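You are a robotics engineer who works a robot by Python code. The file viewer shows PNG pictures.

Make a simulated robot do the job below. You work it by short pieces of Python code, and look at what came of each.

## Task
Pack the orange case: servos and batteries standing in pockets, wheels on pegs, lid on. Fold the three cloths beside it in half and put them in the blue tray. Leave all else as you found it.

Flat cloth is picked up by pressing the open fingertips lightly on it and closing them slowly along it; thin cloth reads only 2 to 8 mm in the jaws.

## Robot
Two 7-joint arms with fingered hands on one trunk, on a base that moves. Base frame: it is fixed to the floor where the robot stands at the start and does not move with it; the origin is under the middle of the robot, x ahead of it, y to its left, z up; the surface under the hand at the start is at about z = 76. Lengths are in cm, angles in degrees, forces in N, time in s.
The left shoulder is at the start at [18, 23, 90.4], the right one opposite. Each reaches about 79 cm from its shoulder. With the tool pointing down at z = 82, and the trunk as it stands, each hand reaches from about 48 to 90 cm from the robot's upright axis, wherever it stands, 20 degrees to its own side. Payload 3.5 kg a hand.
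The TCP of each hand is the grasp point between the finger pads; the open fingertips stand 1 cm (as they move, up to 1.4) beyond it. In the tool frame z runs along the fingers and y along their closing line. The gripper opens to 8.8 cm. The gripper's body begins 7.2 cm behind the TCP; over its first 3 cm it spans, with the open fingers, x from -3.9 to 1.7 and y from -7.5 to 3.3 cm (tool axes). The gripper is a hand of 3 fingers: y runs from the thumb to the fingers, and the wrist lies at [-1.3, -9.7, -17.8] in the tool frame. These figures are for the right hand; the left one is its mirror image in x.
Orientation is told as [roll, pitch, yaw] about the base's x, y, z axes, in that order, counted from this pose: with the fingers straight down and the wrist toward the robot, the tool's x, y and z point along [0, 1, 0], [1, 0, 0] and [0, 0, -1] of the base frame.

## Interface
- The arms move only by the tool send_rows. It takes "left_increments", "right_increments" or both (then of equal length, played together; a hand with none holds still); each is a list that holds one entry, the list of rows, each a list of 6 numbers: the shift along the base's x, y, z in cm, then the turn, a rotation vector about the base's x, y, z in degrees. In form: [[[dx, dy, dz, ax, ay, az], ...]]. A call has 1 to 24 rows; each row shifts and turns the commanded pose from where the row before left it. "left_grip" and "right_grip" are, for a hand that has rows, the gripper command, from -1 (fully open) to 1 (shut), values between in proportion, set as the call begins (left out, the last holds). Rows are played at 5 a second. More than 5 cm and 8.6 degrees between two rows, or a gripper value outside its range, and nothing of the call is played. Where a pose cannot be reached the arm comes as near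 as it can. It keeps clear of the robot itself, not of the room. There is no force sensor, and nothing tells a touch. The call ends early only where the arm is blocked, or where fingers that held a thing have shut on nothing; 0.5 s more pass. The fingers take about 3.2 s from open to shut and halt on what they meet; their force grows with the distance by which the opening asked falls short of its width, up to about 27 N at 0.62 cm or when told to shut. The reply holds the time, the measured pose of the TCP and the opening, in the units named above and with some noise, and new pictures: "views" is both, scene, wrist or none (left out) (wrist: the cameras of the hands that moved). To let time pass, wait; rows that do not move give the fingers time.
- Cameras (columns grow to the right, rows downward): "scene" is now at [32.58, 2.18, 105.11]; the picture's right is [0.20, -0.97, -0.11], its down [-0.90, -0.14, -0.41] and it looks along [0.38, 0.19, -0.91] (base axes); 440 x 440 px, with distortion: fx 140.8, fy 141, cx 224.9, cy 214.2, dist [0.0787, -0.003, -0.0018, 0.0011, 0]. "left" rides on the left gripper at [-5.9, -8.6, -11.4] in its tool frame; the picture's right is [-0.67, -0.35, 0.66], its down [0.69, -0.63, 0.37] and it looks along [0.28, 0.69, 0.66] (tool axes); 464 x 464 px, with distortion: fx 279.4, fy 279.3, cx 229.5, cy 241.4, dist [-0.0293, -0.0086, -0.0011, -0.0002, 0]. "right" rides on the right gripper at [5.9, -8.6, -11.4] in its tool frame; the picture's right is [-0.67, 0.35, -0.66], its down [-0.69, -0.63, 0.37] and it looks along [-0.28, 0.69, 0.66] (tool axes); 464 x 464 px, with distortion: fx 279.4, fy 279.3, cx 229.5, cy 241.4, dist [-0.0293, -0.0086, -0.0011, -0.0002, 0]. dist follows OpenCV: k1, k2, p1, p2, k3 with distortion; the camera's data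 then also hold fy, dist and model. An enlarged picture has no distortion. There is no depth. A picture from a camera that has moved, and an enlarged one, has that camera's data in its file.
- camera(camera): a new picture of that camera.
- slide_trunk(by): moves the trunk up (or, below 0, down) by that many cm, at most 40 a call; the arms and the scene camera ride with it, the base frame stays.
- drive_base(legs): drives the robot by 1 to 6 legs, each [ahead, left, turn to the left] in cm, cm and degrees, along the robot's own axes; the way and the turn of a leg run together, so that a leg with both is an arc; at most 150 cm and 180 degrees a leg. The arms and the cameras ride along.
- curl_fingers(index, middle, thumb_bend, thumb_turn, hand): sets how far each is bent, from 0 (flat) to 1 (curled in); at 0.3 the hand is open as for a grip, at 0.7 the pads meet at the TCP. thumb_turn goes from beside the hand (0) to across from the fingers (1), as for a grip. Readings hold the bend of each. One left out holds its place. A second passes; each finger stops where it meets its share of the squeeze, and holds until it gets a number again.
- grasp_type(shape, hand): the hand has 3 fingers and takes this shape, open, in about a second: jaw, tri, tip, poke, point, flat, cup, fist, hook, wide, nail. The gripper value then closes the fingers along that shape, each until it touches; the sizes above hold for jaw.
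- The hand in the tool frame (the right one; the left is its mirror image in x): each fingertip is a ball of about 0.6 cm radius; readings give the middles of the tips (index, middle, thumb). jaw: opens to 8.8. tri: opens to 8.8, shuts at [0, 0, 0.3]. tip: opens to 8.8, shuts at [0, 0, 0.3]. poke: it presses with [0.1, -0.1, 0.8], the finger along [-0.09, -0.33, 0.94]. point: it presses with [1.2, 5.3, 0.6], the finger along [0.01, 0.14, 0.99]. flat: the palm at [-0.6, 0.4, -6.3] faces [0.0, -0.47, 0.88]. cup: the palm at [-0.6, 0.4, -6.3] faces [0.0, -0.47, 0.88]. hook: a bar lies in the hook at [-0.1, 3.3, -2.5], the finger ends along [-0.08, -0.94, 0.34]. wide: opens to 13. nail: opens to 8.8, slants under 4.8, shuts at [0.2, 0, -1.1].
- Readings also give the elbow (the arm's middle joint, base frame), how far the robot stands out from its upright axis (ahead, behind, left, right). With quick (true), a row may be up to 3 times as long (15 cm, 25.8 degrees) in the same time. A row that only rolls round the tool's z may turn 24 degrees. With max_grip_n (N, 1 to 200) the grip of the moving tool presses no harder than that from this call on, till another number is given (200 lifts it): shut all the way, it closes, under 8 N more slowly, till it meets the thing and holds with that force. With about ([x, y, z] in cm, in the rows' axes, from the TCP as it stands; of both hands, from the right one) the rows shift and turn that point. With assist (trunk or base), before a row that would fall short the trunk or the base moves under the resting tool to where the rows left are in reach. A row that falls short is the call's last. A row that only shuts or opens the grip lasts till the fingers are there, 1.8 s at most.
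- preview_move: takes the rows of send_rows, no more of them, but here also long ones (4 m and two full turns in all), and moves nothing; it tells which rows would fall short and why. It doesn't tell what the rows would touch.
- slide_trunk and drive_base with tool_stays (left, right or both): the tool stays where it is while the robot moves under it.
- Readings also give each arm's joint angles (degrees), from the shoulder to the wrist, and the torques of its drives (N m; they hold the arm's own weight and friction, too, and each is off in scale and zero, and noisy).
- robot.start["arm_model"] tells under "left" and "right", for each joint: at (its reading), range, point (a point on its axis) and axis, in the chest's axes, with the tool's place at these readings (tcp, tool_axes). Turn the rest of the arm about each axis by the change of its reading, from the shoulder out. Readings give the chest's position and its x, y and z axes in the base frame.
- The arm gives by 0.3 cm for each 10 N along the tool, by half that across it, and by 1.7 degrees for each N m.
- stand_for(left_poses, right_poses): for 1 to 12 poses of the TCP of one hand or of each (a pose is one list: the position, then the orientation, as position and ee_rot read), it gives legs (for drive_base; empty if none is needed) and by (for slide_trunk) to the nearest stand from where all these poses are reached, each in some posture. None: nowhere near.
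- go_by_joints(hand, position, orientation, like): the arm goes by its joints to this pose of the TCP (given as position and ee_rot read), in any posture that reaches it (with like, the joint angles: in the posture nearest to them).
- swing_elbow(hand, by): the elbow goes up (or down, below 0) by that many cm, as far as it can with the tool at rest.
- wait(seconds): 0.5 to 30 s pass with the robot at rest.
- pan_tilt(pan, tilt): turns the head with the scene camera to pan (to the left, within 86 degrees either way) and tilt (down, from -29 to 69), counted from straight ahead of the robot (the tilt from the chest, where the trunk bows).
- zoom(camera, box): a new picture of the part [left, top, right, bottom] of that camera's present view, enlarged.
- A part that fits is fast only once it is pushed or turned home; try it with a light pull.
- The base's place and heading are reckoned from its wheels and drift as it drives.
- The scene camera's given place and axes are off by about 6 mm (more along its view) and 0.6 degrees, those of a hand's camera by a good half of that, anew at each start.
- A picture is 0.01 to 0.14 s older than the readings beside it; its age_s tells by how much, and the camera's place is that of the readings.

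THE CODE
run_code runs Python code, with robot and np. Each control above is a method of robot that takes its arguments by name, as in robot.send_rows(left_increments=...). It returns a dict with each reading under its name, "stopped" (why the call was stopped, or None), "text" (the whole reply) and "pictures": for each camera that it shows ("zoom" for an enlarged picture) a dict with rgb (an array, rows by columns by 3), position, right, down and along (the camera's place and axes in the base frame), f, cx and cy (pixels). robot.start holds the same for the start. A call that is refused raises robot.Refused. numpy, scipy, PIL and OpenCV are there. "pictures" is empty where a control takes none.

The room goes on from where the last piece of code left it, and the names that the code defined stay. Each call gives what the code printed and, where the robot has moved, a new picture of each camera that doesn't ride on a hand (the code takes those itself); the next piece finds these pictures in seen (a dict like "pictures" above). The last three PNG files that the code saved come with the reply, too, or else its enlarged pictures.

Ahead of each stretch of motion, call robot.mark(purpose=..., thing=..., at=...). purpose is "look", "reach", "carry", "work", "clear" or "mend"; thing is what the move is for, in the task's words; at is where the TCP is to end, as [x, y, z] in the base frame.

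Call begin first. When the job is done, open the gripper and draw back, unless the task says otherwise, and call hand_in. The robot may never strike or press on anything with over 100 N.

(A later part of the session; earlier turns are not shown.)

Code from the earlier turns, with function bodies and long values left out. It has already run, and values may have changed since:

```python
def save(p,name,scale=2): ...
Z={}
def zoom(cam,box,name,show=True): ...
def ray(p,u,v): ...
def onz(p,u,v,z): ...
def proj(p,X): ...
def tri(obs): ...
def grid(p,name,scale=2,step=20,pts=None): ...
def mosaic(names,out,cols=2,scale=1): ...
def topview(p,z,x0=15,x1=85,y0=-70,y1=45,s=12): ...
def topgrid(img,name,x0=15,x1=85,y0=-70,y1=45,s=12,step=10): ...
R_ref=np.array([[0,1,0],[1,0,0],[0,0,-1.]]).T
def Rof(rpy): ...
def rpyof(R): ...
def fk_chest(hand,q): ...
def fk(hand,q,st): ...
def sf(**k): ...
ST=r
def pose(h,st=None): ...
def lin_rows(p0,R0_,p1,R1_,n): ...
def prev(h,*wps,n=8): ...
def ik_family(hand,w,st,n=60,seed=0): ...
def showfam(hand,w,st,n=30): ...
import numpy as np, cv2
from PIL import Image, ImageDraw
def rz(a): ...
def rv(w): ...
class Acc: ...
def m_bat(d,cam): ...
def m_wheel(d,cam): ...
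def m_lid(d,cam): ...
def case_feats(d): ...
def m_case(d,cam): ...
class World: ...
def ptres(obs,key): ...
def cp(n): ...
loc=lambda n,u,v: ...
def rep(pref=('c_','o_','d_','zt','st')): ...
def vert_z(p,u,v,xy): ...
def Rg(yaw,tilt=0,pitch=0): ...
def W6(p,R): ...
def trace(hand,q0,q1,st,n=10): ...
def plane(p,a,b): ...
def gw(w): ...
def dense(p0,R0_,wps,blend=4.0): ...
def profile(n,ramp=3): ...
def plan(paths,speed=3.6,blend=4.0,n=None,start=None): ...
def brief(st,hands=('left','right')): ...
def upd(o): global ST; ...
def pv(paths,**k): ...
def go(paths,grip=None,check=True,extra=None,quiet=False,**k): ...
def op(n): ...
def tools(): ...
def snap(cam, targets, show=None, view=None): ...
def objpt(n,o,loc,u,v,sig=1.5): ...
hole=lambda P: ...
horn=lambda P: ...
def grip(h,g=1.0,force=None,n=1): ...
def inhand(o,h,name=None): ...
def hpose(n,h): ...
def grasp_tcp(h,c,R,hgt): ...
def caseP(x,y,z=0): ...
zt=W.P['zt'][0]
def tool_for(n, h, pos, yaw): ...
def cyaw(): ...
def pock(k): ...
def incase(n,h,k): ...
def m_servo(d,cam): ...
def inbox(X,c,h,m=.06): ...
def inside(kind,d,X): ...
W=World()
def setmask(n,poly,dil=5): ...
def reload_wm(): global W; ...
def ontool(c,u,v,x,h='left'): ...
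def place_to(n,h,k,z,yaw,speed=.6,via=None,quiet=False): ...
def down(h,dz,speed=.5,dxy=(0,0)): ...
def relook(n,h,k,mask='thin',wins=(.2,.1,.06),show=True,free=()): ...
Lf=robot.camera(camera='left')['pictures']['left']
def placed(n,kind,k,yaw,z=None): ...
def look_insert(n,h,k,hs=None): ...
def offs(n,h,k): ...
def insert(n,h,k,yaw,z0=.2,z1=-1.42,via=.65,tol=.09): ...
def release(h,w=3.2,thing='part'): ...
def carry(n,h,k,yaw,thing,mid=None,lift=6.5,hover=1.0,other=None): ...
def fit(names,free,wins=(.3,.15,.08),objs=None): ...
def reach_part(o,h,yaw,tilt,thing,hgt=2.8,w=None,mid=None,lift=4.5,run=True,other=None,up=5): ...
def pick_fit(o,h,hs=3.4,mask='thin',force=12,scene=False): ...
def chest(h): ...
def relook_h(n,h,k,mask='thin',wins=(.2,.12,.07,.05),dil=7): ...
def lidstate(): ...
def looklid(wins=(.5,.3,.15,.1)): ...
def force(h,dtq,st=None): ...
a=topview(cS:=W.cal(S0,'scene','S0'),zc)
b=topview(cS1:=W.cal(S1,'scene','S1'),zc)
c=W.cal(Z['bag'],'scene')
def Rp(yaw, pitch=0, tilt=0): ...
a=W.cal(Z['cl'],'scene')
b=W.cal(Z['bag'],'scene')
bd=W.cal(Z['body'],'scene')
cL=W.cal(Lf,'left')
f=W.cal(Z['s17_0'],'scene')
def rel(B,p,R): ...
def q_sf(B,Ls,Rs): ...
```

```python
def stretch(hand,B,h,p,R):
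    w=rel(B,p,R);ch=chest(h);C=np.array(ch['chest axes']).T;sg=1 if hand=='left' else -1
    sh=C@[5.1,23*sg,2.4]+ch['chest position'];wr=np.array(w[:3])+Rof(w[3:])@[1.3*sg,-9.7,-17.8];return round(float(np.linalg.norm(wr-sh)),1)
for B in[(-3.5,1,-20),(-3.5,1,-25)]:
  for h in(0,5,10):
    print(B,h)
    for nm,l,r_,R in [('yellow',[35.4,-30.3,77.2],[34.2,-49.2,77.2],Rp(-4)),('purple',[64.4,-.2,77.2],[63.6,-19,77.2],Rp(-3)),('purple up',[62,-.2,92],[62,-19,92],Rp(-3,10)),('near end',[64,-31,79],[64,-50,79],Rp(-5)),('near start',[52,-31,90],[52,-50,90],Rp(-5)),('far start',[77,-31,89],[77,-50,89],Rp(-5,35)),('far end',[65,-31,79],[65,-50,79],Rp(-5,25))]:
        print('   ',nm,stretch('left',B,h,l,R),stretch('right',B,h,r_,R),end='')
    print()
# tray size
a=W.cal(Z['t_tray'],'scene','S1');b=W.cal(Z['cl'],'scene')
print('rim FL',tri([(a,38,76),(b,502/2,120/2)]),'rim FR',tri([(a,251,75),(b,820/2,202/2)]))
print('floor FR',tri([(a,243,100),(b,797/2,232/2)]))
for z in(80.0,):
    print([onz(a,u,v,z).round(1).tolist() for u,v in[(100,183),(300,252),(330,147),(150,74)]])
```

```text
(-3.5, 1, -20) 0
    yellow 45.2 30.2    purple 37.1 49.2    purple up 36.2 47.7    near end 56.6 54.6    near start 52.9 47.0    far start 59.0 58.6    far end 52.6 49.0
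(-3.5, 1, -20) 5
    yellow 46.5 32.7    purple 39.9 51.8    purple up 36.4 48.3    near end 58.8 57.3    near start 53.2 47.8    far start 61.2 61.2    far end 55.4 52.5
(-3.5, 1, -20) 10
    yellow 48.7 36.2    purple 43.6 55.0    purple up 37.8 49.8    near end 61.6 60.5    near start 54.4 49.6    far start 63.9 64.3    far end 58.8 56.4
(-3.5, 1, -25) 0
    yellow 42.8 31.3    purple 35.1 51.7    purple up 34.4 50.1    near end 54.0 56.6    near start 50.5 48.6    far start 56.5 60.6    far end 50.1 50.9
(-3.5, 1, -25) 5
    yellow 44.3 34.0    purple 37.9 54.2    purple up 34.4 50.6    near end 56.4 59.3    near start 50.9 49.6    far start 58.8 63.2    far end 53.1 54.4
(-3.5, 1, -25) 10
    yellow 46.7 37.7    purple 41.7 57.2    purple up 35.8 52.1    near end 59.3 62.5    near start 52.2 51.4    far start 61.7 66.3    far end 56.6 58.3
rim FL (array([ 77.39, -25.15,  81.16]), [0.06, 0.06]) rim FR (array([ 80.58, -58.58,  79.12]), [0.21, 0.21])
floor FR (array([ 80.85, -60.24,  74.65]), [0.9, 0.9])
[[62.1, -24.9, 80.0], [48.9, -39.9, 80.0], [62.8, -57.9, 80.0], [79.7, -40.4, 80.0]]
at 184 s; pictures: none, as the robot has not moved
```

```python
COL={'pink':lambda h,s,v:((h>150)|(h<2))&(s>60)&(v>50),'purple':lambda h,s,v:(h>122)&(h<142)&(s>60)&(v>40),'yellow':lambda h,s,v:(h>20)&(h<36)&(s>80)&(v>60)}
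from scipy import ndimage
def clothmask(c,col,z,s=12):
    t=topview(c,z,s=s);hsv=cv2.cvtColor(t,cv2.COLOR_RGB2HSV).astype(int);m=COL[col](hsv[...,0],hsv[...,1],hsv[...,2])
    m=ndimage.binary_opening(m,iterations=2);lab,n=ndimage.label(m);m=lab==1+np.argmax(ndimage.sum(m,lab,range(1,n+1)));return m,t
def span(m,y,s=12):
    j=int(round((45-y)*s));i=np.where(m[:,j-3:j+4].mean(1)>.5)[0];return np.array([85-(i.max()+.5)/s,85-(i.min()-.5)/s])
def spany(m,x,s=12):
    i=int(round((85-x)*s));j=np.where(m[i-3:i+4].mean(0)>.5)[0];return np.array([45-(j.min()-.5)/s,45-(j.max()+.5)/s])
for col,c,xm in[('pink',W.cal(Z['cl'],'scene'),35),('purple',W.cal(Z['cl'],'scene'),64),('yellow',W.cal(Z['cl'],'scene'),35),('yellow',cS1,35),('purple',cS1,64),('pink',cS,35)]:
    m,t=clothmask(c,col,zt+.35);ys=spany(m,xm);print(col,ys,[ (round(y,1),span(m,y).round(1).tolist(),round(span(m,y).mean(),2)) for y in np.linspace(ys[0]-3,ys[1]+3,3)])
# cloth thickness from the close view of the purple corner
c=cp('r_C');top=onz(c,390,345,zt+.4);print(top)
Image.fromarray(Z['l10_1']['rgb'][0:90,100:330]).resize((1150,450),Image.LANCZOS).save('m1.png')
c=W.cal(Z['l10_1'],'left');b=onz(c,307,17,zt);print(b,vert_z(c,305,9,b))
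```

```text
pink [  2.88 -22.62] [(np.float64(-0.1), [22.4, 47.4], np.float64(34.88)), (np.float64(-9.9), [22.6, 48.2], np.float64(35.42)), (np.float64(-19.6), [22.5, 44.6], np.float64(33.58))]
purple [  2.62 -22.62] [(np.float64(-0.4), [52.4, 76.7], np.float64(64.54)), (np.float64(-10.0), [51.8, 77.0], np.float64(64.38)), (np.float64(-19.6), [53.8, 75.5], np.float64(64.67))]
yellow [-27.21 -52.88] [(np.float64(-30.2), [23.4, 47.6], np.float64(35.5)), (np.float64(-40.0), [22.7, 48.3], np.float64(35.5)), (np.float64(-49.9), [21.5, 46.9], np.float64(34.21))]
yellow [-27.21 -52.12] [(np.float64(-30.2), [23.4, 48.4], np.float64(35.88)), (np.float64(-39.7), [22.7, 48.4], np.float64(35.54)), (np.float64(-49.1), [23.5, 47.1], np.float64(35.29))]
purple [  2.71 -22.54] [(np.float64(-0.3), [52.6, 76.9], np.float64(64.75)), (np.float64(-9.9), [51.8, 77.1], np.float64(64.46)), (np.float64(-19.5), [51.0, 75.5], np.float64(63.21))]
pink [  2.79 -22.79] [(np.float64(-0.2), [22.4, 47.5], np.float64(34.92)), (np.float64(-10.0), [22.6, 48.2], np.float64(35.42)), (np.float64(-19.8), [24.3, 47.5], np.float64(35.88))]
[ 50.6  -21.3   76.41]
[21.84  2.69 76.01] [21.98  2.6  76.66]
at 184 s; pictures: m1.png
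```

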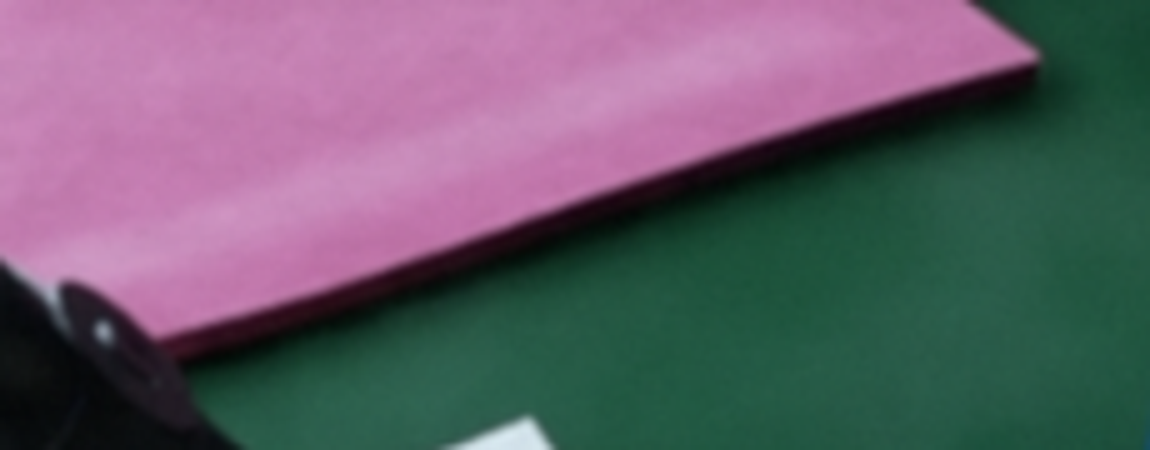

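```python
pL=np.array([34.8,-.2,77.25]);pR=np.array([35.0,-19.4,77.25]);R0_=Rp(.5)
p,R=pose('left')
robot.mark(purpose='reach',thing='pink cloth',at=list(map(float,pL)))
o=upd(robot.pan_tilt(pan=-22,tilt=52))
paths={'left':[(p+[0,0,4],R),(pL+[0,1,9.5],R0_),(pL+[0,0,1.5],R0_)],'right':[(pR+[0,-3,6],Rp(25)),(pR+[0,0,4],R0_),(pR+[0,0,1.5],R0_)]}
print(pv(paths,blend=3))
go(paths,grip={'left':gw(5.6),'right':gw(5.6)},blend=3)
tq={h:np.array(ST[h+'_joint torques']) for h in('left','right')}
go({'left':[(pL,R0_)],'right':[(pR,R0_)]},speed=.6)
for h in tq: print(h,force(h,np.array(ST[h+'_joint torques'])-tq[h]),ST[h+'_fingertips'])
def hands_view(out='m1.png',box=None,scale=1):
    for h in('left','right'):
        b=box or [150,200,380,430]
        if h=='right': b=[459-b[2],b[1],459-b[0],b[3]]
        zoom(h,b,'hv_'+h,False)
    mosaic(['hv_left','hv_right'],out,2,scale)
hands_view(scale=2)
```

```text
(17, 'every row is in reach')
t=189.9 stopped=None
 left p=[34.77, -0.21, 78.75] r=[0.3, -0.3, 0.6] w=5.45 q=[61, 22, -96, 108, 49, -108, 146] el=[30.2, 27.8, 104.2]
 right p=[35.1, -19.4, 78.74] r=[0.2, -0.2, 0.7] w=5.45 q=[21, 54, -60, 125, 26, -83, 101] el=[13.2, -46.2, 101.6]
  err left [-0.03 -0.01  0.  ] [ 0.3 -0.3  0.1]
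  err right [ 0.1   0.   -0.01] [ 0.2 -0.2  0.2]
t=191.2 stopped=None
 left p=[34.86, -0.18, 77.31] r=[-0.2, -0.1, 0.5] w=5.47 q=[60, 22, -97, 106, 47, -105, 145] el=[29.9, 27.8, 103.6]
 right p=[34.95, -19.38, 77.32] r=[-0.1, 0.0, 0.2] w=5.47 q=[21, 53, -62, 122, 24, -82, 102] el=[13.3, -45.8, 101.1]
  err left [0.06 0.02 0.06] [-0.2 -0.1 -0. ]
  err right [-0.05  0.02  0.07] [-0.1 -0.  -0.3]
left [ 1.63 -1.47 -2.46] [[-0.56, 3.29, 0.3], [0.88, 3.26, 0.2], [-0.07, -3.48, 0.29]]
right [-1.13 -0.88 -0.81] [[0.55, 3.38, 0.38], [-0.91, 3.34, 0.39], [0.03, -3.34, 0.17]]
at 191 s; pictures: scene, m1.png
```

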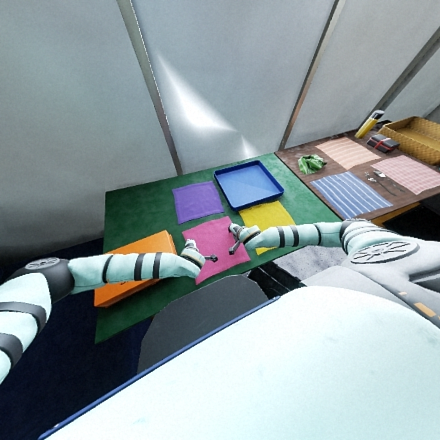

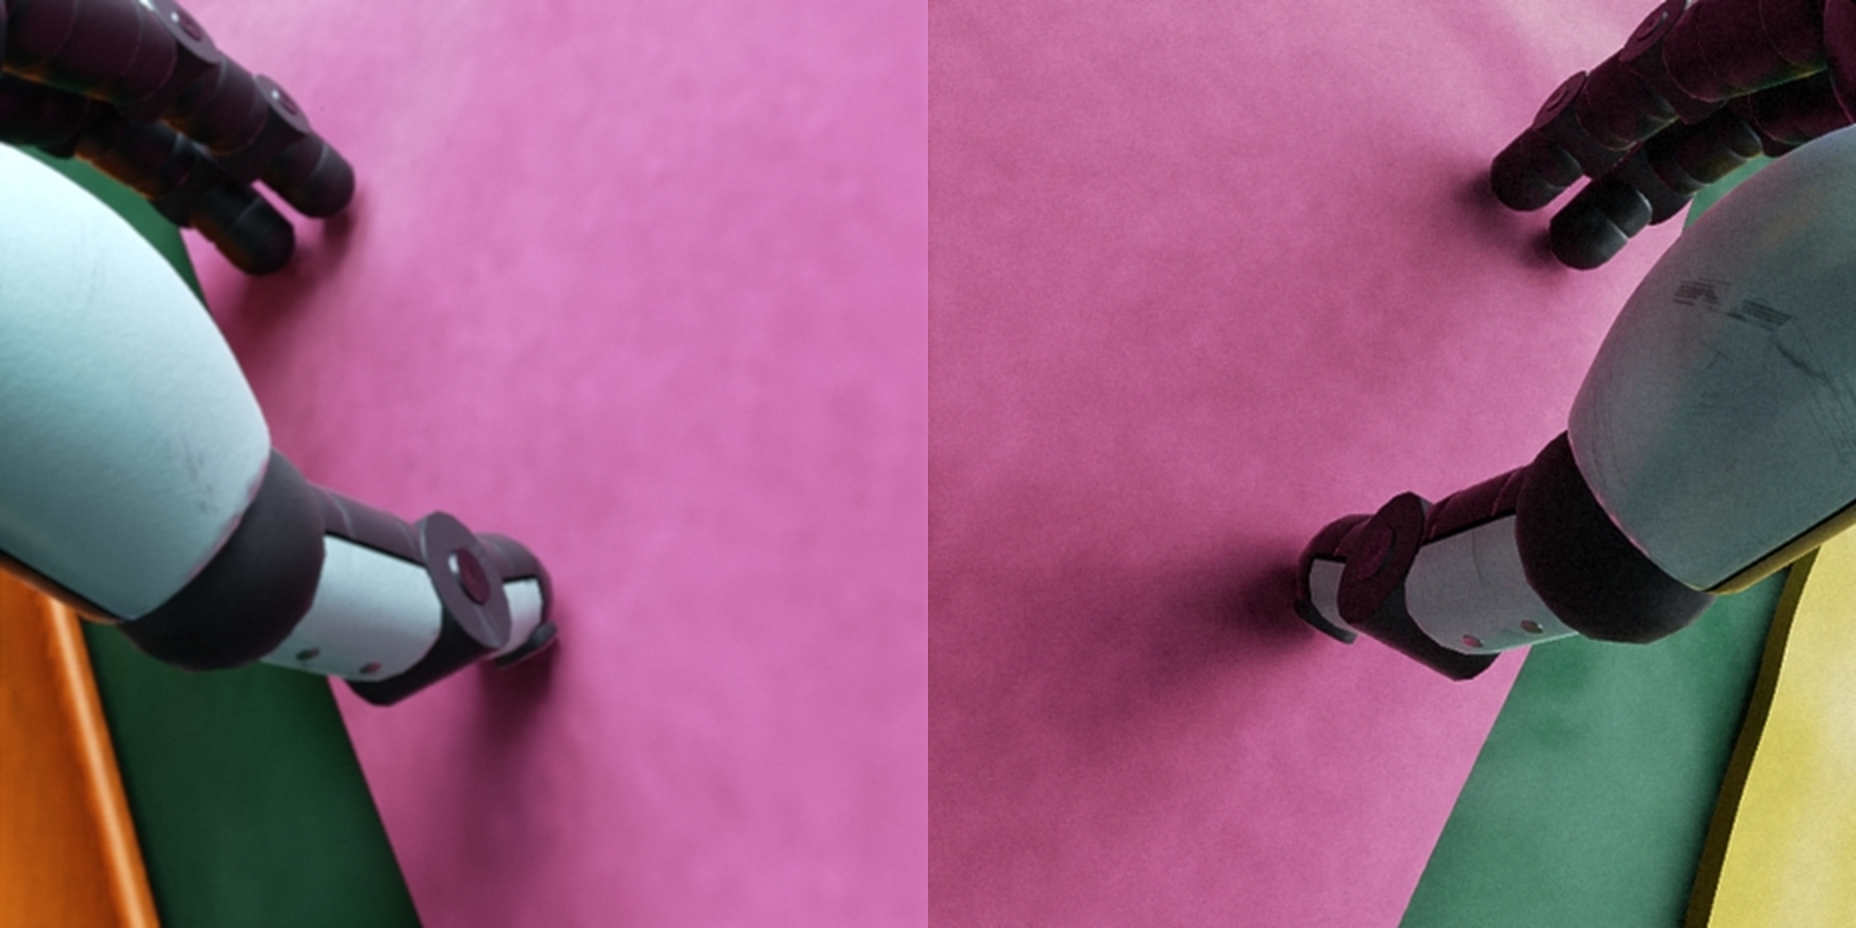

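```python
def both(rowsL,rowsR=None,**k):
    o=upd(robot.send_rows(left_increments=[[list(map(float,r)) for r in rowsL]],right_increments=[[list(map(float,r)) for r in (rowsL if rowsR is None else rowsR)]],**k));print(brief(o));return o
robot.mark(purpose='work',thing='pink cloth',at=[34.8,-.2,76.9])
both([[0,0,-.2,0,0,0],[0,0,-.15,0,0,0]])
for h in tq: print(h,force(h,np.array(ST[h+'_joint torques'])-tq[h]),ST[h+'_fingertips'])
o=both([[0]*6]*12,left_grip=1,right_grip=1,max_grip_n=18)
for h in tq: print(h,force(h,np.array(ST[h+'_joint torques'])-tq[h]),ST[h+'_fingertips'])
hands_view(box=[100,130,430,460],scale=2)
```

```text
t=192.1 stopped=None
 left p=[34.82, -0.2, 77.17] r=[-0.1, -0.2, 0.5] w=5.54 q=[60, 21, -97, 105, 46, -105, 145] el=[29.8, 27.7, 103.5]
 right p=[34.96, -19.4, 77.18] r=[-0.2, -0.2, 0.2] w=5.57 q=[21, 53, -62, 122, 24, -82, 102] el=[13.2, -45.79, 101.1]
left [-0.5  -1.06 -6.26] [[-0.49, 3.4, 0.3], [0.93, 3.41, 0.3], [0.02, -3.43, 0.24]]
right [-1.94  0.06 -4.89] [[0.49, 3.38, 0.31], [-0.83, 3.38, 0.19], [0.03, -3.34, 0.17]]
t=196.4 stopped=None
 left p=[35.03, -0.14, 77.23] r=[0.0, -0.1, 0.6] w=1.01 q=[60, 21, -97, 105, 47, -105, 144] el=[29.9, 27.7, 103.6]
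 right p=[35.11, -19.28, 77.24] r=[-0.1, -0.3, 0.2] w=0.98 q=[21, 53, -62, 122, 24, -82, 102] el=[13.3, -45.7, 101.0]
left [-5.26  0.21 -8.05] [[-0.48, 1.15, 0.31], [0.92, 1.03, 0.19], [-0.17, -0.46, 0.01]]
right [-3.3  -2.02 -8.64] [[0.29, 0.87, 0.3], [-1.0, 1.01, 0.13], [0.0, -0.51, 0.02]]
at 196 s; pictures: scene, m1.png
```

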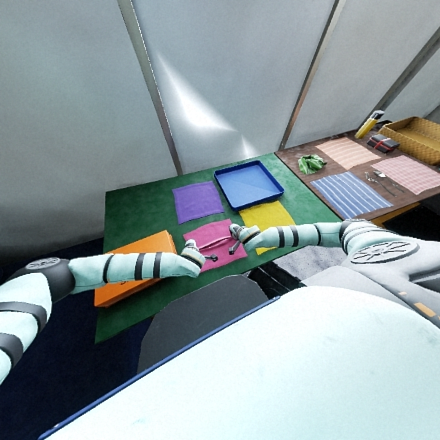

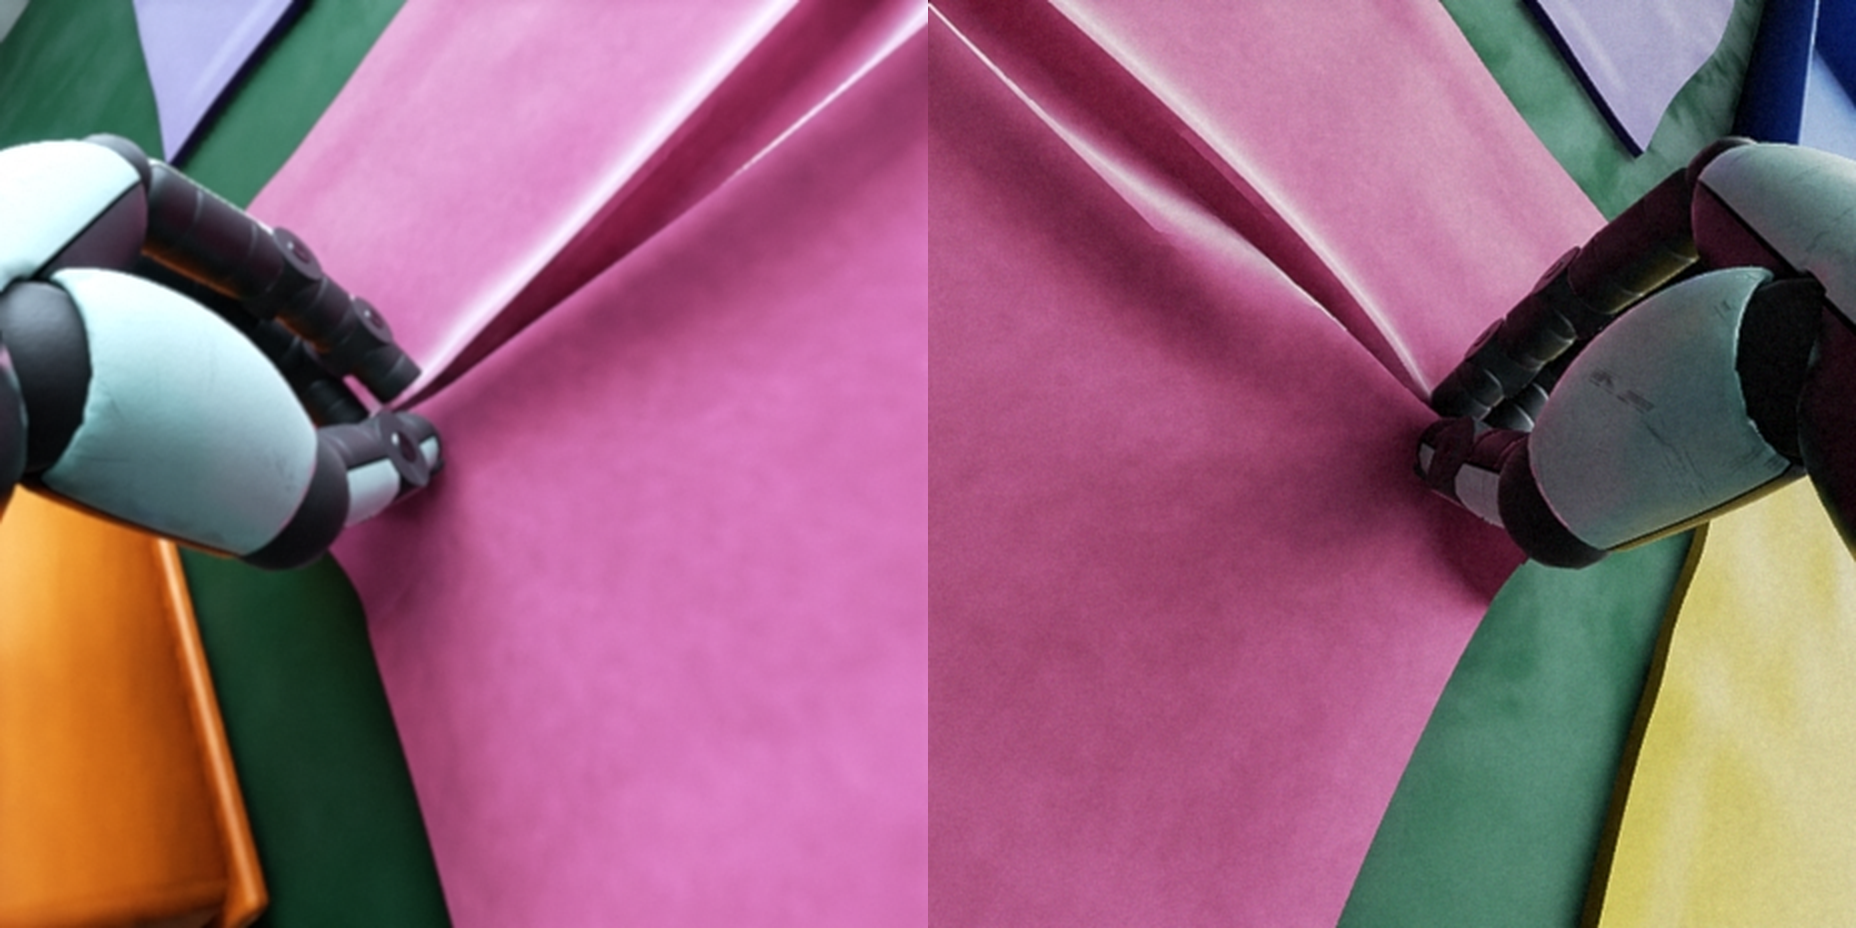

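```python
robot.mark(purpose='work',thing='pink cloth',at=[37,-.2,91.5])
pl,Rl=pose('left');pr,Rr=pose('right')
go({'left':[(pl+[0,0,5],Rl),(pl+[2,.2,14.5],Rl)],'right':[(pr+[0,0,5],Rr),(pr+[2,-.2,14.5],Rr)]},speed=1.8)
print(ST['left_fingertips'],ST['right_fingertips'])
hands_view(box=[60,64,460,464],scale=2)
v,nn=snap('scene',[([],[37,-10,85],16)]);Image.fromarray(Z[nn[0]]['rgb']).resize((880,880),Image.LANCZOS).save('m2.png')
```

```text
time: 198.8
left_position: [36.7, -0.02, 91.11]
left_ee_rot: [0.1, 0.3, 0.5]
left_grip_width: 0.0
left_shape: jaw
left_bend: [0.71, 0.71, 0.73, 1.0]
left_fingertips: [[-0.57, 0.11, 0.33], [1.01, 0.39, 0.19], [0.16, 0.49, -0.11]]
left_joint angles: [70.8, 27.9, -83.2, 121.8, 72.8, -122.9, 149.2]
left_joint torques: [11.96, 2.23, 5.69, 1.86, -0.19, -0.35, 0.04]
left_elbow: [33.2, 29.1, 110.5]
right_position: [36.86, -19.55, 91.07]
right_ee_rot: [-0.1, 0.0, 0.3]
right_grip_width: 0.41
right_shape: jaw
right_bend: [0.73, 0.71, 0.73, 1.0]
right_fingertips: [[0.74, 0.01, 0.16], [-1.07, 0.53, 0.1], [0.04, 0.32, -0.31]]
right_joint angles: [31.3, 60.3, -49.7, 139.6, 54.4, -103.8, 106.8]
right_joint torques: [6.68, 5.66, 5.04, 2.19, -0.33, 0.05, -0.06]
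right_elbow: [17.2, -47.7, 106.5]
left joints allow a turn about the tool's z of: [330.0, -10.0]
right joints allow a turn about the tool's z of: [30.0, -320.0]
trunk travel left (down, up): [-27.9, 17.6]
robot x, y, heading: [-0.37, 0.04, -0.0]
stands out: [41.0, 23.0, 35.0, 55.0]
chest position: [-0.19, -0.11, 121.38]
chest axes: [[0.9963, 0.0001, -0.0858], [0.0, 1.0, 0.0009], [0.0858, -0.0009, 0.9963]]
head pan, tilt: [-22.1, 52.1]
stopped in row 11 (left hand): the held thing left the tool; the commanded pose is now the measured one
Traceback (most recent call last):
  File "code91", line 4, in <module>
    go({'left':[(pl+[0,0,5],Rl),(pl+[2,.2,14.5],Rl)],'right':[(pr+[0,0,5],Rr),(pr+[2,-.2,14.5],Rr)]},speed=1.8)
    ~~^^^^^^^^^^^^^^^^^^^^^^^^^^^^^^^^^^^^^^^^^^^^^^^^^^^^^^^^^^^^^^^^^^^^^^^^^^^^^^^^^^^^^^^^^^^^^^^^^^^^^^^^^
  File "code18", line 50, in go
    if o['stopped']: print(o['text']);raise RuntimeError('stopped '+str(o['stopped']))
                                      ^^^^^^^^^^^^^^^^^^^^^^^^^^^^^^^^^^^^^^^^^^^^^^^^
RuntimeError: stopped stopped in row 11 (left hand): the held thing left the tool; the commanded pose is now the measured one
at 199 s; pictures: scene
```

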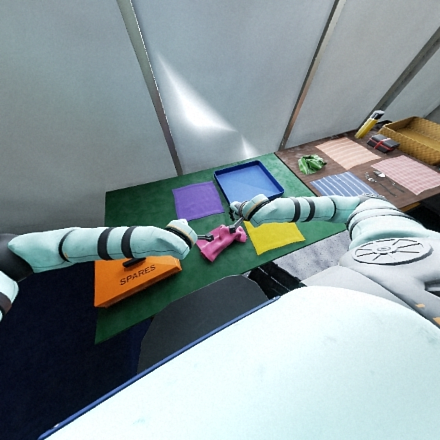

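```python
hands_view(box=[0,0,459,459],scale=2)
v,nn=snap('scene',[([],[37,-10,78],16)]);Image.fromarray(Z[nn[0]]['rgb']).resize((1100,1100),Image.LANCZOS).save('m2.png')
```

```text
at 199 s; pictures: m1.png, m2.png
```

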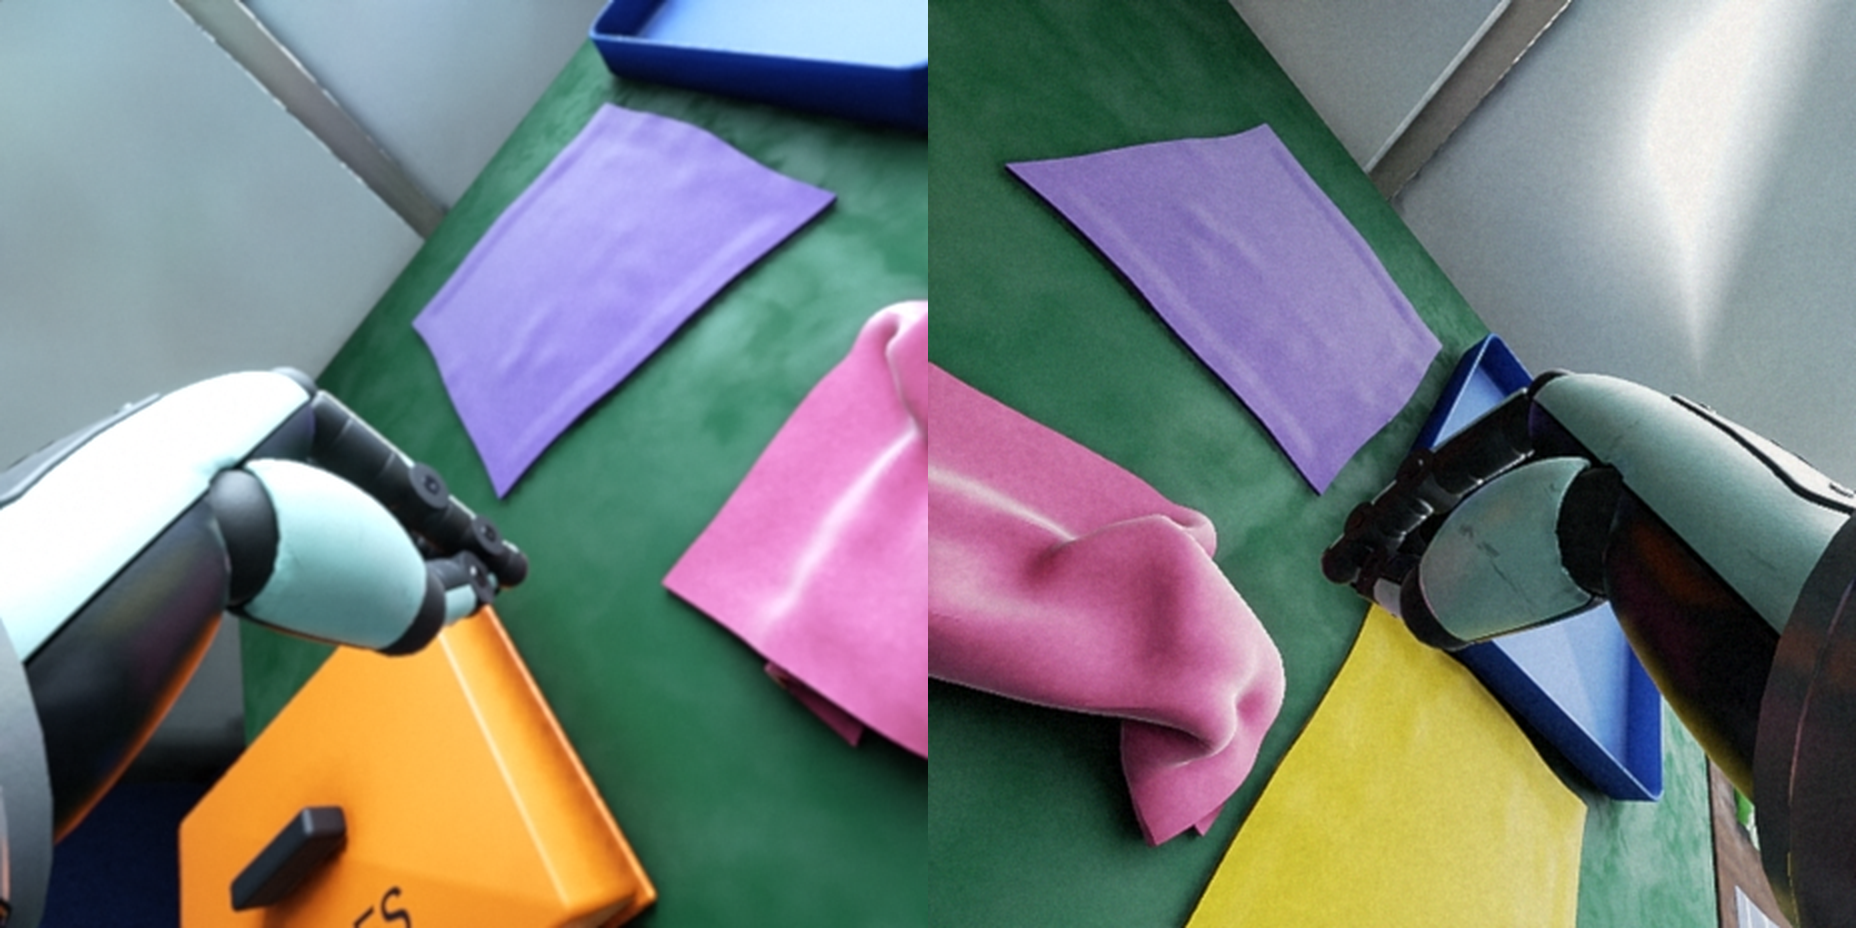

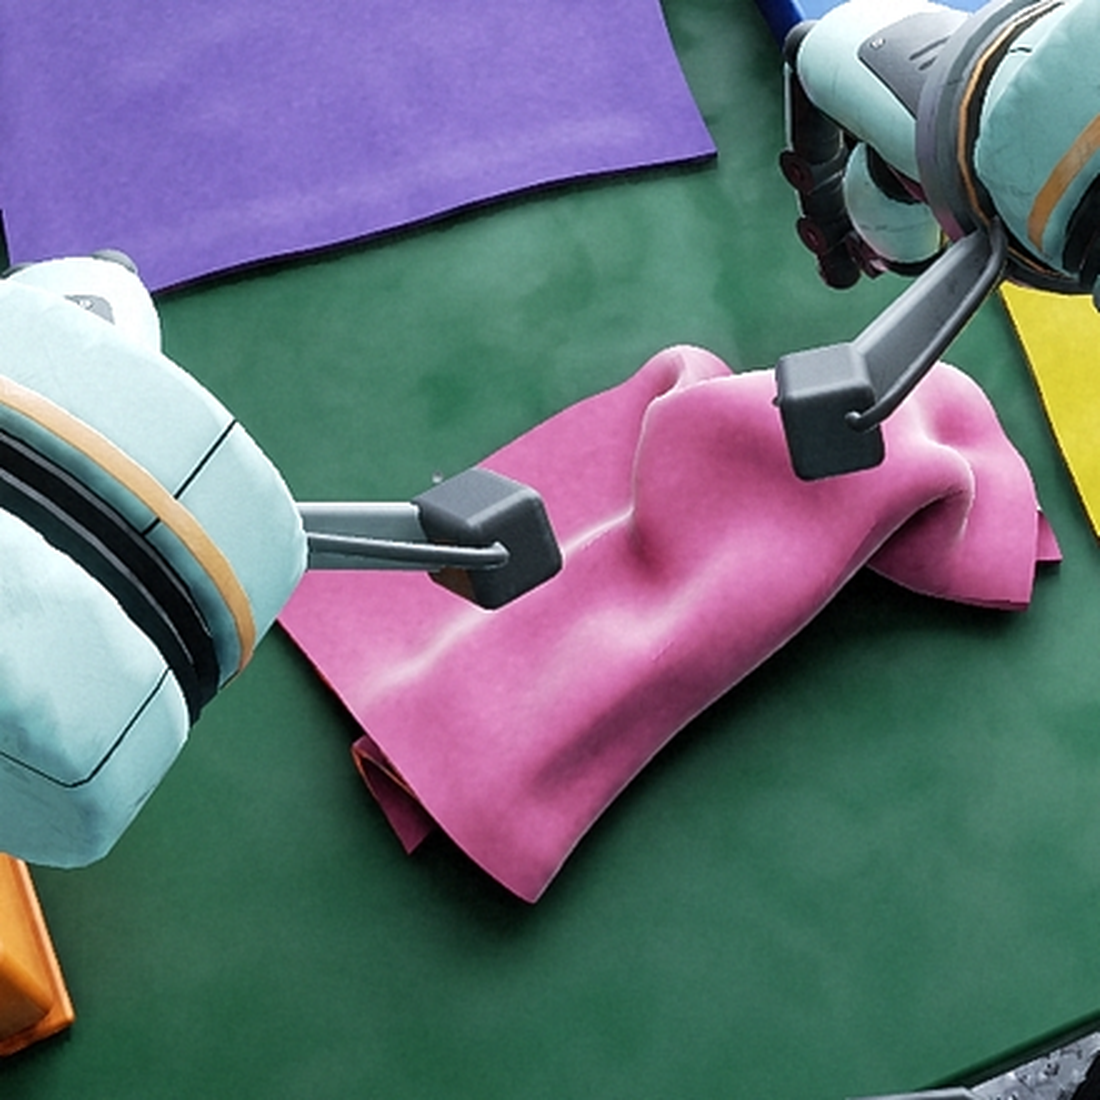

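```python
ST=upd(robot.send_rows.__self__.wait(seconds=0.5)) if False else ST
def topz(c,z,x0,x1,y0,y1,s,name,step=5):
    topgrid(topview(c,z,x0,x1,y0,y1,s),name,x0,x1,y0,y1,s,step)
cs=W.cal(Z[nn[0]],'scene');topz(cs,zt+.6,18,52,-32,8,30,'m1.png')
zoom('right',[0,230,200,430],'pr',False);zoom('left',[300,130,464,400],'pl',False)
mosaic(['pl','pr'],'m2.png',2,2);print(ST['time'],ST['left_position'],ST['right_position'])
```

```text
198.8 [36.7, -0.02, 91.11] [36.86, -19.55, 91.07]
at 199 s; pictures: m1.png, m2.png
```

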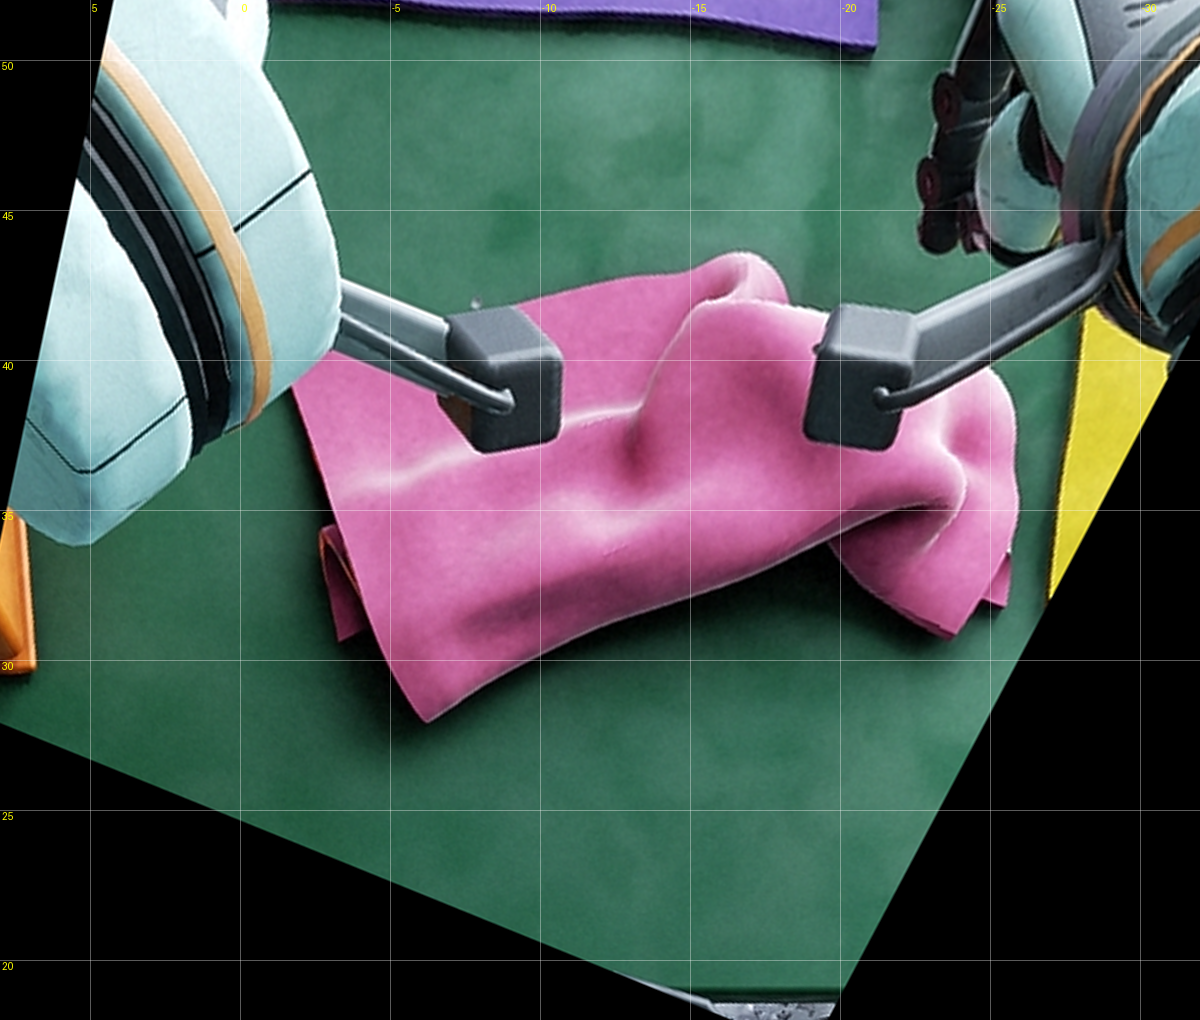

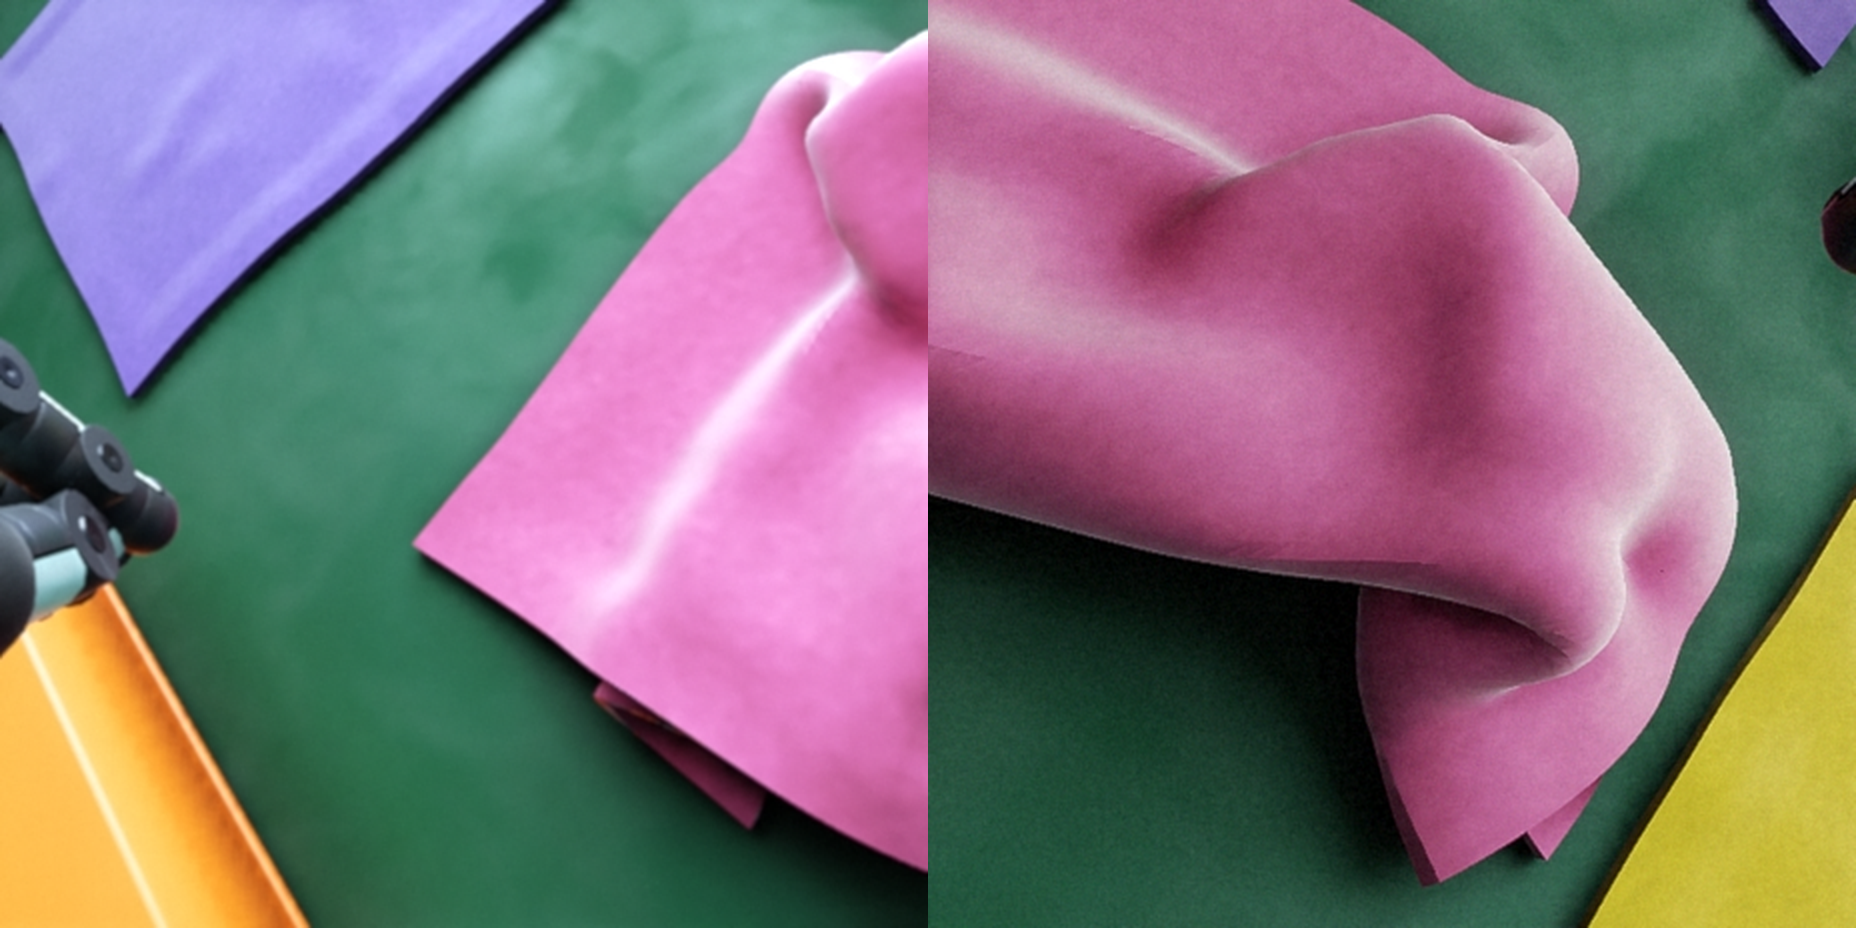

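```python
cr=W.cal(Z['pr'],'right');cl_=W.cal(Z['pl'],'left');print(Z['pr']['rgb'].shape,Z['pl']['rgb'].shape)
for nm,s_,r_ in [('A',(1030,607),(1428,883)),('B',(1060,560),(1547,860)),('dimple tip',(973,490),(1618,610)),('kink',(660,395),(1455,118)),('valley',(635,515),(1250,172)),('dent',(925,440),(1622,545))]:
    print(nm,tri([(cs,s_[0]/2.5,s_[1]/2.5),(cr,(r_[0]-928)/2,r_[1]/2)]))
for nm,s_,l_ in [('c2',(410,853),(753,827)),('zfold',(355,745),(595,693)),('valley',(635,515),(855,272))]:
    print(nm,tri([(cs,s_[0]/2.5,s_[1]/2.5),(cl_,l_[0]/2,l_[1]/2)]))
print('c1',onz(cl_,415/2,544/2,zt+.45))
# left edge of the top layer and the crease, by crossing sight planes
def cross_pts(cA,a,b,cB,pts):
    n,o=plane(cA,a,b);out=[]
    for uv in pts:
        q,d=ray(cB,*uv);out.append((q+d*((o-q)@n)/(d@n)).round(1).tolist())
    return out
print('left edge',cross_pts(cl_,(770/2,795/2),(925/2,868/2),cs,[(440/2.5,835/2.5),(490/2.5,875/2.5),(535/2.5,903/2.5)]))
print('crease',cross_pts(cr,(2/2,497/2),(400/2,582/2),cs,[(620/2.5,785/2.5),(700/2.5,710/2.5),(800/2.5,635/2.5),(870/2.5,560/2.5)]))
```

```text
(464, 464, 3) (464, 464, 3)
A (array([ 30.59, -23.72,  76.83]), [0.03, 0.03])
B (array([ 31.75, -25.48,  76.66]), [0.06, 0.06])
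dimple tip (array([ 37.03, -25.72,  72.04]), [0.4, 0.4])
kink (array([ 39.9 , -14.91,  80.66]), [0.09, 0.09])
valley (array([ 37.54, -13.09,  78.39]), [0.07, 0.07])
dent (array([ 35.66, -22.11,  80.42]), [0.06, 0.06])
c2 (array([30.69, -3.37, 76.28]), [0.03, 0.03])
zfold (array([34.23, -2.78, 76.87]), [0.03, 0.03])
valley (array([ 37.95, -13.26,  77.55]), [0.12, 0.12])
c1 [39.99 -1.55 76.46]
left edge [[30.6, -4.3, 77.2], [28.9, -5.3, 77.5], [27.3, -6.2, 78.7]]
crease [[30.1, -9.8, 77.0], [31.0, -12.7, 78.1], [32.7, -16.8, 76.0], [33.2, -19.2, 78.7]]
at 199 s; pictures: none, as the robot has not moved
```

```python
robot.mark(purpose='mend',thing='pink cloth',at=[39.1,-5.8,77.1])
R1=Rp(-79);t1=np.array([39.1,-5.8,77.05])
pr,Rr=pose('right')
go({'left':[(t1+[0,1,6],Rp(-70)),(t1+[0,0,1.2],R1)],'right':[([33,-27,88],Rp(5))]},grip={'left':gw(4.6),'right':gw(4.6)},blend=3,speed=3.2)
tq={h:np.array(ST[h+'_joint torques']) for h in('left','right')}
go({'left':[(t1,R1)]},speed=.6)
print(force('left',np.array(ST['left_joint torques'])-tq['left']),ST['left_fingertips'])
hands_view(box=[100,130,430,460],scale=2)
```

```text
t=203.1 stopped=None
 left p=[39.09, -5.71, 78.25] r=[-0.1, 0.2, -78.9] w=4.73 q=[79, 24, -107, 88, 63, -20, 28] el=[34.4, 26.5, 112.7]
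 right p=[32.98, -27.01, 88.07] r=[0.2, 0.0, 4.7] w=4.51 q=[15, 79, -46, 141, 38, -73, 94] el=[9.4, -52.9, 112.9]
  err left [-0.01  0.09  0.  ] [0.18 0.14 0.1 ]
  err right [-0.02 -0.01  0.07] [ 0.2   0.02 -0.3 ]
t=204.4 stopped=None
 left p=[39.12, -5.86, 77.21] r=[0.0, -0.3, -79.1] w=4.68 q=[77, 23, -108, 86, 63, -19, 26] el=[34.2, 26.2, 111.9]
  err left [ 0.02 -0.06  0.16] [-0.29 -0.06 -0.1 ]
[-0.31 -2.67 -6.12] [[-0.51, 2.88, 0.31], [1.01, 2.93, 0.36], [0.03, -2.96, 0.28]]
at 204 s; pictures: scene, m1.png
```

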